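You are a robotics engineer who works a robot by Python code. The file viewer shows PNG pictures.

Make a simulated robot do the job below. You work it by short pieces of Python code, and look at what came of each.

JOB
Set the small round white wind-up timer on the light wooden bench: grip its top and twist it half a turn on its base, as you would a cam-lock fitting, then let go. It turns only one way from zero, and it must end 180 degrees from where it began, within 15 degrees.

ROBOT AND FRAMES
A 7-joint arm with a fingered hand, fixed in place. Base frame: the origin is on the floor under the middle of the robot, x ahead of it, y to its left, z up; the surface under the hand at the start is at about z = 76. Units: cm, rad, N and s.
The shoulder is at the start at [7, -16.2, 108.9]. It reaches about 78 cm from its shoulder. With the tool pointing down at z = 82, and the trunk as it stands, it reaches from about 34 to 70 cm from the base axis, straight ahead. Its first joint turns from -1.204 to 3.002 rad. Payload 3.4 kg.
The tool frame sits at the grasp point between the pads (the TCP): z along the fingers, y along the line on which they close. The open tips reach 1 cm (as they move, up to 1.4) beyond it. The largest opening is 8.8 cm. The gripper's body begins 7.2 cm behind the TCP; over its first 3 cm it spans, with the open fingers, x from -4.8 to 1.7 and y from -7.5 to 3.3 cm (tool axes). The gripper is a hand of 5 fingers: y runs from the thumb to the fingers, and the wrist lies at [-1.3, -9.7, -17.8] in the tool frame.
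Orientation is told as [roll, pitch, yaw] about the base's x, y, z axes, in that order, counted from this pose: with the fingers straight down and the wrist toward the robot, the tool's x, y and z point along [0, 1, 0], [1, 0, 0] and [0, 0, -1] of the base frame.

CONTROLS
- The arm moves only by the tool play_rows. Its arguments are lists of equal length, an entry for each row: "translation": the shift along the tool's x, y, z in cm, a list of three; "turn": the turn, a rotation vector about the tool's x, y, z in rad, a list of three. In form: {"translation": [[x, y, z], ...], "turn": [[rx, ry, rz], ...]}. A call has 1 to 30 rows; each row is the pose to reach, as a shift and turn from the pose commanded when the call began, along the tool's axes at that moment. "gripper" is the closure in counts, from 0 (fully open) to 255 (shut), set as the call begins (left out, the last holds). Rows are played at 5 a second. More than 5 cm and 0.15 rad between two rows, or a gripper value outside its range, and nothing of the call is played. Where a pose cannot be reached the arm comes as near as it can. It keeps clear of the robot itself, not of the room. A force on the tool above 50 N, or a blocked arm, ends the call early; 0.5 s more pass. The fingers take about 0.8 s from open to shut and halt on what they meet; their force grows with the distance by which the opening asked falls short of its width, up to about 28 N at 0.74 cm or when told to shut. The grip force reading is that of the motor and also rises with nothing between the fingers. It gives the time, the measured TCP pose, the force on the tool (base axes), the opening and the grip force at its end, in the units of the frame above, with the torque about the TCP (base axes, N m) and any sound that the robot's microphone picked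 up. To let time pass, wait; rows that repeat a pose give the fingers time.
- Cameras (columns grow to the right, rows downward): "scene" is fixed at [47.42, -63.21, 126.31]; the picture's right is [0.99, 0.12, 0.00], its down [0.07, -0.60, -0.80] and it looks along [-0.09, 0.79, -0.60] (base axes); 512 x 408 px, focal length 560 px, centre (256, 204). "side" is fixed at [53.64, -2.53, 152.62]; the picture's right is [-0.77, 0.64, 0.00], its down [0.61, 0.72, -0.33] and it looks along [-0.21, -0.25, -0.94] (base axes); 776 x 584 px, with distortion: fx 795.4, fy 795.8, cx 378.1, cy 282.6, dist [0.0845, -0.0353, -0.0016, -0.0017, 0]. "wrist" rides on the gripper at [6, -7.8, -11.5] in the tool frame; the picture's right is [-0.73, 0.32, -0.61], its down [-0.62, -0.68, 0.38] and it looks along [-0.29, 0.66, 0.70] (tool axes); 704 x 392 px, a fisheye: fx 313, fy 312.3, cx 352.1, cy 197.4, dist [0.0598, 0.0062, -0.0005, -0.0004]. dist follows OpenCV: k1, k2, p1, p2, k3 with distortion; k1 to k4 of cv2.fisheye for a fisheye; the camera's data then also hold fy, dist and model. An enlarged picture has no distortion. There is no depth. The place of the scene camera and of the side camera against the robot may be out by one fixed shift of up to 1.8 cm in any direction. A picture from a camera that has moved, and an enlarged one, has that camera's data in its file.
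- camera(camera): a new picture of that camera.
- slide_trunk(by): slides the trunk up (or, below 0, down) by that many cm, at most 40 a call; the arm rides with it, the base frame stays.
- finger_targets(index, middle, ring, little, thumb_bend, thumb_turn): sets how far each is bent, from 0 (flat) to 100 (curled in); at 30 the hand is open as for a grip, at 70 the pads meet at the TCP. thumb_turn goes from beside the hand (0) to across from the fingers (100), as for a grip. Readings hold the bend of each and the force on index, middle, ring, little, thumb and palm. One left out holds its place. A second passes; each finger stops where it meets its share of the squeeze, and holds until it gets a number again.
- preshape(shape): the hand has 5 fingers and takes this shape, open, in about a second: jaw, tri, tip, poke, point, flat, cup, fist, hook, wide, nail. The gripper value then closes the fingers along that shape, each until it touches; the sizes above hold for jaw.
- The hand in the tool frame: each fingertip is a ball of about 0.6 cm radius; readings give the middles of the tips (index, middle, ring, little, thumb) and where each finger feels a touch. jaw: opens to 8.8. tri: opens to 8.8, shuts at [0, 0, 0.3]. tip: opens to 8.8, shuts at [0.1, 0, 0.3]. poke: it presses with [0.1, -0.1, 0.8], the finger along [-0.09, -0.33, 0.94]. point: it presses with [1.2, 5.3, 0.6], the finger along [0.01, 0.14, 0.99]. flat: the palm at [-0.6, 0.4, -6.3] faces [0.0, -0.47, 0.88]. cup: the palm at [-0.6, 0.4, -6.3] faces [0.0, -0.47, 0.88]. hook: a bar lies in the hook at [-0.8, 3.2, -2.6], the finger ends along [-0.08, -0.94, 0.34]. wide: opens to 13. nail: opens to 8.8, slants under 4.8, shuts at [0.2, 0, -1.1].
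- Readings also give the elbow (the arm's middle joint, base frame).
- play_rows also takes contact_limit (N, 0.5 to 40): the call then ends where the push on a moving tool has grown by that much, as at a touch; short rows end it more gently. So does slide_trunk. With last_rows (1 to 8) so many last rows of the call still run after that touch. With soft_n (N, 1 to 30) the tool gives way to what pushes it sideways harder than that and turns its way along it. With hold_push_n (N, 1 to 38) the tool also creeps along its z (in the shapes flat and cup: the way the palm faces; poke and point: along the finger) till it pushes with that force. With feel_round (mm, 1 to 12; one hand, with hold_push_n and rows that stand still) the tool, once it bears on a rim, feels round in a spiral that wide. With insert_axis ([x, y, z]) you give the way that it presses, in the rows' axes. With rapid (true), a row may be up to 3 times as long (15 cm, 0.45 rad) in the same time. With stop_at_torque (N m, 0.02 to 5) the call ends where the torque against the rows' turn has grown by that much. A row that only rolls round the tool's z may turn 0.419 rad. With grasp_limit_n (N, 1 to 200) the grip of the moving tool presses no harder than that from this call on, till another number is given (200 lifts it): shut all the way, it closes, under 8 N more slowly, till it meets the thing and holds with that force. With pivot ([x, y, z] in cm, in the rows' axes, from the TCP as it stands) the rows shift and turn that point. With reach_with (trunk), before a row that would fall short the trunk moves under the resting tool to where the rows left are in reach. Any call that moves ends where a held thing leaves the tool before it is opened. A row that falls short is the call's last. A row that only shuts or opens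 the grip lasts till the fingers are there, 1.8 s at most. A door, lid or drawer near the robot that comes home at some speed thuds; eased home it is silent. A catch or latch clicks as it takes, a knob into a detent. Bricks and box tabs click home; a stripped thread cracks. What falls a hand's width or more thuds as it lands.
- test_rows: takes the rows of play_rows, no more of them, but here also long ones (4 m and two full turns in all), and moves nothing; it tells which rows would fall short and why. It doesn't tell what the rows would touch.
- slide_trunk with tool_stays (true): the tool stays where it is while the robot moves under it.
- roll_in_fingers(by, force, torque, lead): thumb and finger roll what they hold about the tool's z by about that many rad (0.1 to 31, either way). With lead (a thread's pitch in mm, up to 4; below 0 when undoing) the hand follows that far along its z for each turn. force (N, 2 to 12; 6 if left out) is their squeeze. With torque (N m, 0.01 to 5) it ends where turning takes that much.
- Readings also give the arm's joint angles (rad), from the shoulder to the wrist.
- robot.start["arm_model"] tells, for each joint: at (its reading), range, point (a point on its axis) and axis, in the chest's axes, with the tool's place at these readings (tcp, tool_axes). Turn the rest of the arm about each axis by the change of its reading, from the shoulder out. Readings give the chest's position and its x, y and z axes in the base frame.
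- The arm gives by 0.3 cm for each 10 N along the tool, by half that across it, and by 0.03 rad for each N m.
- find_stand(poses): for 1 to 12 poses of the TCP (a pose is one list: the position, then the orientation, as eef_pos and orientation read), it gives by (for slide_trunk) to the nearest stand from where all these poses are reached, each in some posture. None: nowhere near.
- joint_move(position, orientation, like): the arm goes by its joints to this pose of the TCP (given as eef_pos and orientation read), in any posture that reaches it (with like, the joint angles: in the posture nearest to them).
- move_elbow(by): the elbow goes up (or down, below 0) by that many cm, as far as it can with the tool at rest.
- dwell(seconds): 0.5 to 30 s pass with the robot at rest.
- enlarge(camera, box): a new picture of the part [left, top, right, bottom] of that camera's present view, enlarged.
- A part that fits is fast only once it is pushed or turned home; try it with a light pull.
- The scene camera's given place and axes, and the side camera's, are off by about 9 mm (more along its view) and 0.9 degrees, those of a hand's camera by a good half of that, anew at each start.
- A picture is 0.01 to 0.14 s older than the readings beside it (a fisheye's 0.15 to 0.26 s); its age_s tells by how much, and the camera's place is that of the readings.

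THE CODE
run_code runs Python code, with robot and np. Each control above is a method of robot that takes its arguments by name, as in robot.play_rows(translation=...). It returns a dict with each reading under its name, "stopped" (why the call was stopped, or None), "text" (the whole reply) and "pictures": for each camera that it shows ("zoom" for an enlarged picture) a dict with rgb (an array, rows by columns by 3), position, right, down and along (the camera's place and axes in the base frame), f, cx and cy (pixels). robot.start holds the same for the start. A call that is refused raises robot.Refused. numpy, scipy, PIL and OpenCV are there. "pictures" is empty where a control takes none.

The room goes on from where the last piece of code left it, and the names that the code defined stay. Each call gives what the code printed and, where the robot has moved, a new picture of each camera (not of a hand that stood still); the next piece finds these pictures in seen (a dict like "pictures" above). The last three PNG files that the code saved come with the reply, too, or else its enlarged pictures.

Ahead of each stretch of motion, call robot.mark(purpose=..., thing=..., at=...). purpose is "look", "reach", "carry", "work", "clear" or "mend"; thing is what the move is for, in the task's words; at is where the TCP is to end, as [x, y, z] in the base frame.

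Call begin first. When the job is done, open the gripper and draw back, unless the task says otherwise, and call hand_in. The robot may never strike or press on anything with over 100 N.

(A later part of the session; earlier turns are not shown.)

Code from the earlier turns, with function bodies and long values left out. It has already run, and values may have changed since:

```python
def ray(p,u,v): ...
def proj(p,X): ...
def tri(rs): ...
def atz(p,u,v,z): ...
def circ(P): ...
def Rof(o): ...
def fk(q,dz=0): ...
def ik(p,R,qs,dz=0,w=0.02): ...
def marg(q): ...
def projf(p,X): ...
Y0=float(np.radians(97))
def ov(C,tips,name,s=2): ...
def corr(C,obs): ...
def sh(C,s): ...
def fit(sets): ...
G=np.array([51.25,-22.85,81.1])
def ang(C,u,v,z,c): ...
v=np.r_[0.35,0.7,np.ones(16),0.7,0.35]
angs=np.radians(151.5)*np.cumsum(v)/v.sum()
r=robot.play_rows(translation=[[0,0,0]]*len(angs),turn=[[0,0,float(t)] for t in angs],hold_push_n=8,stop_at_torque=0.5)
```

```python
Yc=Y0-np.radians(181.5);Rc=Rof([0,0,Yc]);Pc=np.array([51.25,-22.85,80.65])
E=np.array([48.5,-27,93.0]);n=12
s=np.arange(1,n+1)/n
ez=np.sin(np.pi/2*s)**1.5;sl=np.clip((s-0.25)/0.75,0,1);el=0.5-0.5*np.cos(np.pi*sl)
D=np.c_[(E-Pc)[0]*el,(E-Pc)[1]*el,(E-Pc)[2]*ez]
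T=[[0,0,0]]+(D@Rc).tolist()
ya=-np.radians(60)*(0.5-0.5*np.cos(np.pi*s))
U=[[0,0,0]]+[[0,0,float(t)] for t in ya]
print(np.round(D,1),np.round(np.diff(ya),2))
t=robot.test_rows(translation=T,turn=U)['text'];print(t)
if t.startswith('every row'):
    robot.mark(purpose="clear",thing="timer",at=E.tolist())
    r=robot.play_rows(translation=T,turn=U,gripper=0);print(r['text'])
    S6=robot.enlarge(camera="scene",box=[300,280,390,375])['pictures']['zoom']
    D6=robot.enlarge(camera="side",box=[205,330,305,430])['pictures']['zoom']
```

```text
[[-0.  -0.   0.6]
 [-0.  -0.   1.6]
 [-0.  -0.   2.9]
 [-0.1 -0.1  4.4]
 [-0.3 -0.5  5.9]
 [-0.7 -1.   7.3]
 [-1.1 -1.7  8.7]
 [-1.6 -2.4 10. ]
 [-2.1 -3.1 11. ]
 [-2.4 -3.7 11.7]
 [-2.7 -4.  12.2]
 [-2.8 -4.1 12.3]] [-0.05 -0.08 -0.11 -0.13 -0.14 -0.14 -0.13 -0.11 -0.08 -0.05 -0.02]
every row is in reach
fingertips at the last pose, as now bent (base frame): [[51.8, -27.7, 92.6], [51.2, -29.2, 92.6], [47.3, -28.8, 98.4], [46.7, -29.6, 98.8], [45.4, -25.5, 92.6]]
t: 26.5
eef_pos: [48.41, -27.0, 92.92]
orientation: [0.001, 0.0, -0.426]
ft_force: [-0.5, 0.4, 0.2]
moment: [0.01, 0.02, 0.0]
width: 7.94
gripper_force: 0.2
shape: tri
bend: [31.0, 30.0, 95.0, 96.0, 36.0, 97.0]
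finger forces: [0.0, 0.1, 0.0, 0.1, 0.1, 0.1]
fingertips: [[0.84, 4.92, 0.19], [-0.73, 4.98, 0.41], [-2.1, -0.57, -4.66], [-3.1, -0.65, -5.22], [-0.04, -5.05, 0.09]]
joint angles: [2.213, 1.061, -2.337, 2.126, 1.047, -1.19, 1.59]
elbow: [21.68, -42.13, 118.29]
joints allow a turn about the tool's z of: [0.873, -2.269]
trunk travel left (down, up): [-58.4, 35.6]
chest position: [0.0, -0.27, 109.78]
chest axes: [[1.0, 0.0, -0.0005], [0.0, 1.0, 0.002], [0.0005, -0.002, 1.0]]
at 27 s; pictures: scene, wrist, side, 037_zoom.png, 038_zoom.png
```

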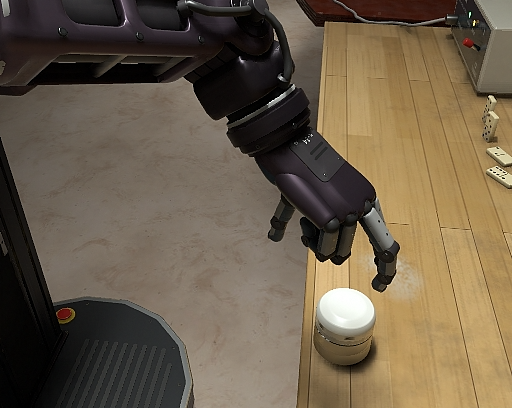

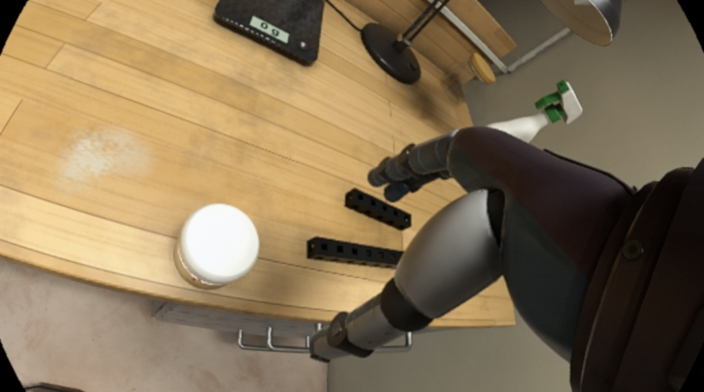

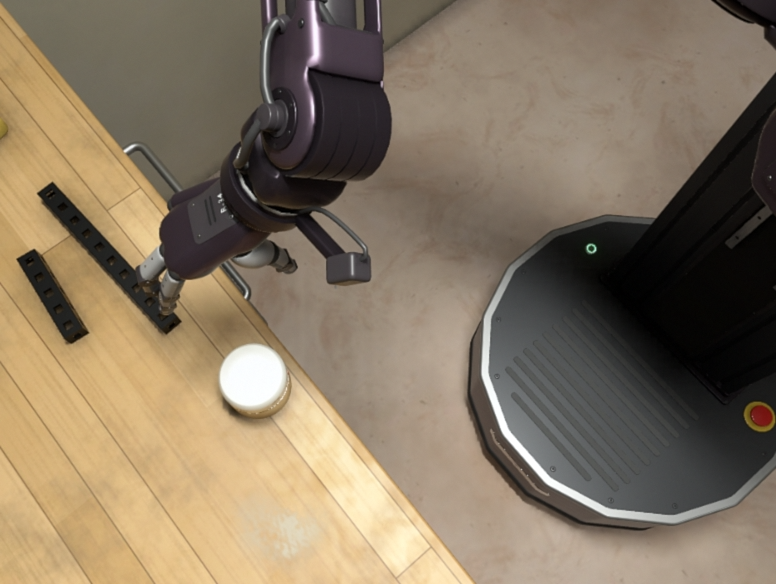

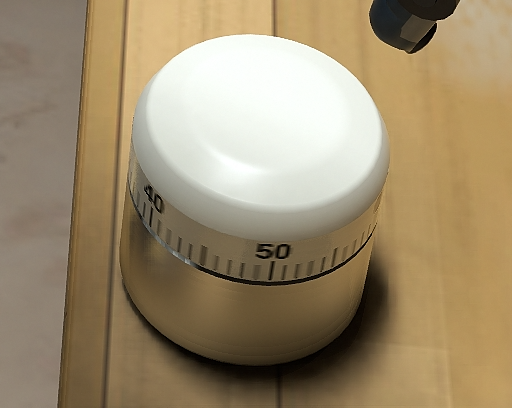

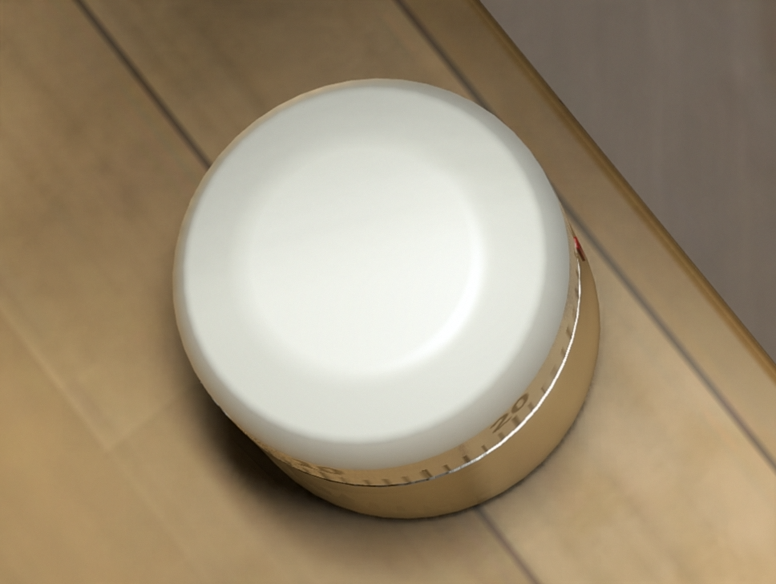

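```python
W6=robot.enlarge(camera="wrist",box=[160,215,250,305])['pictures']['zoom']
```

```text
at 29 s; pictures: 040_zoom.png
```

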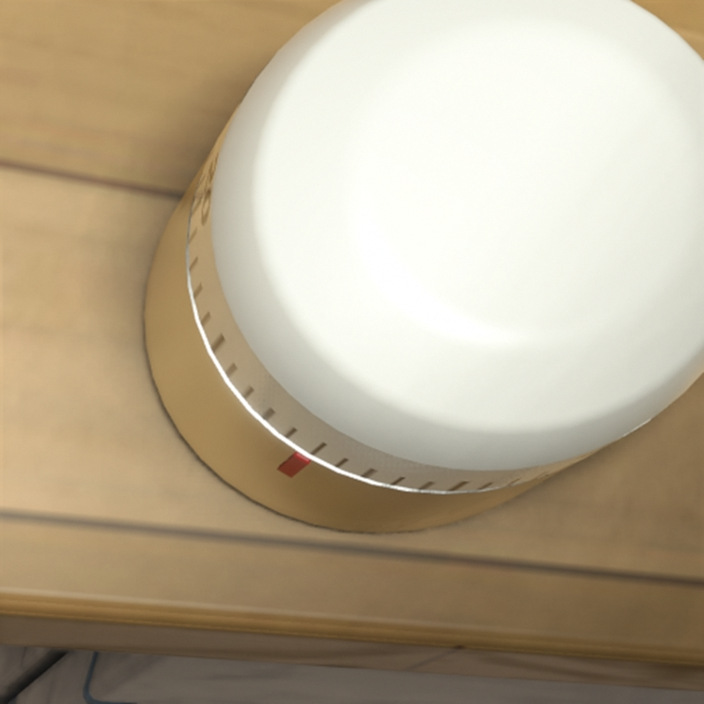

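Request:
hand_in()

```text
Handed in.
```

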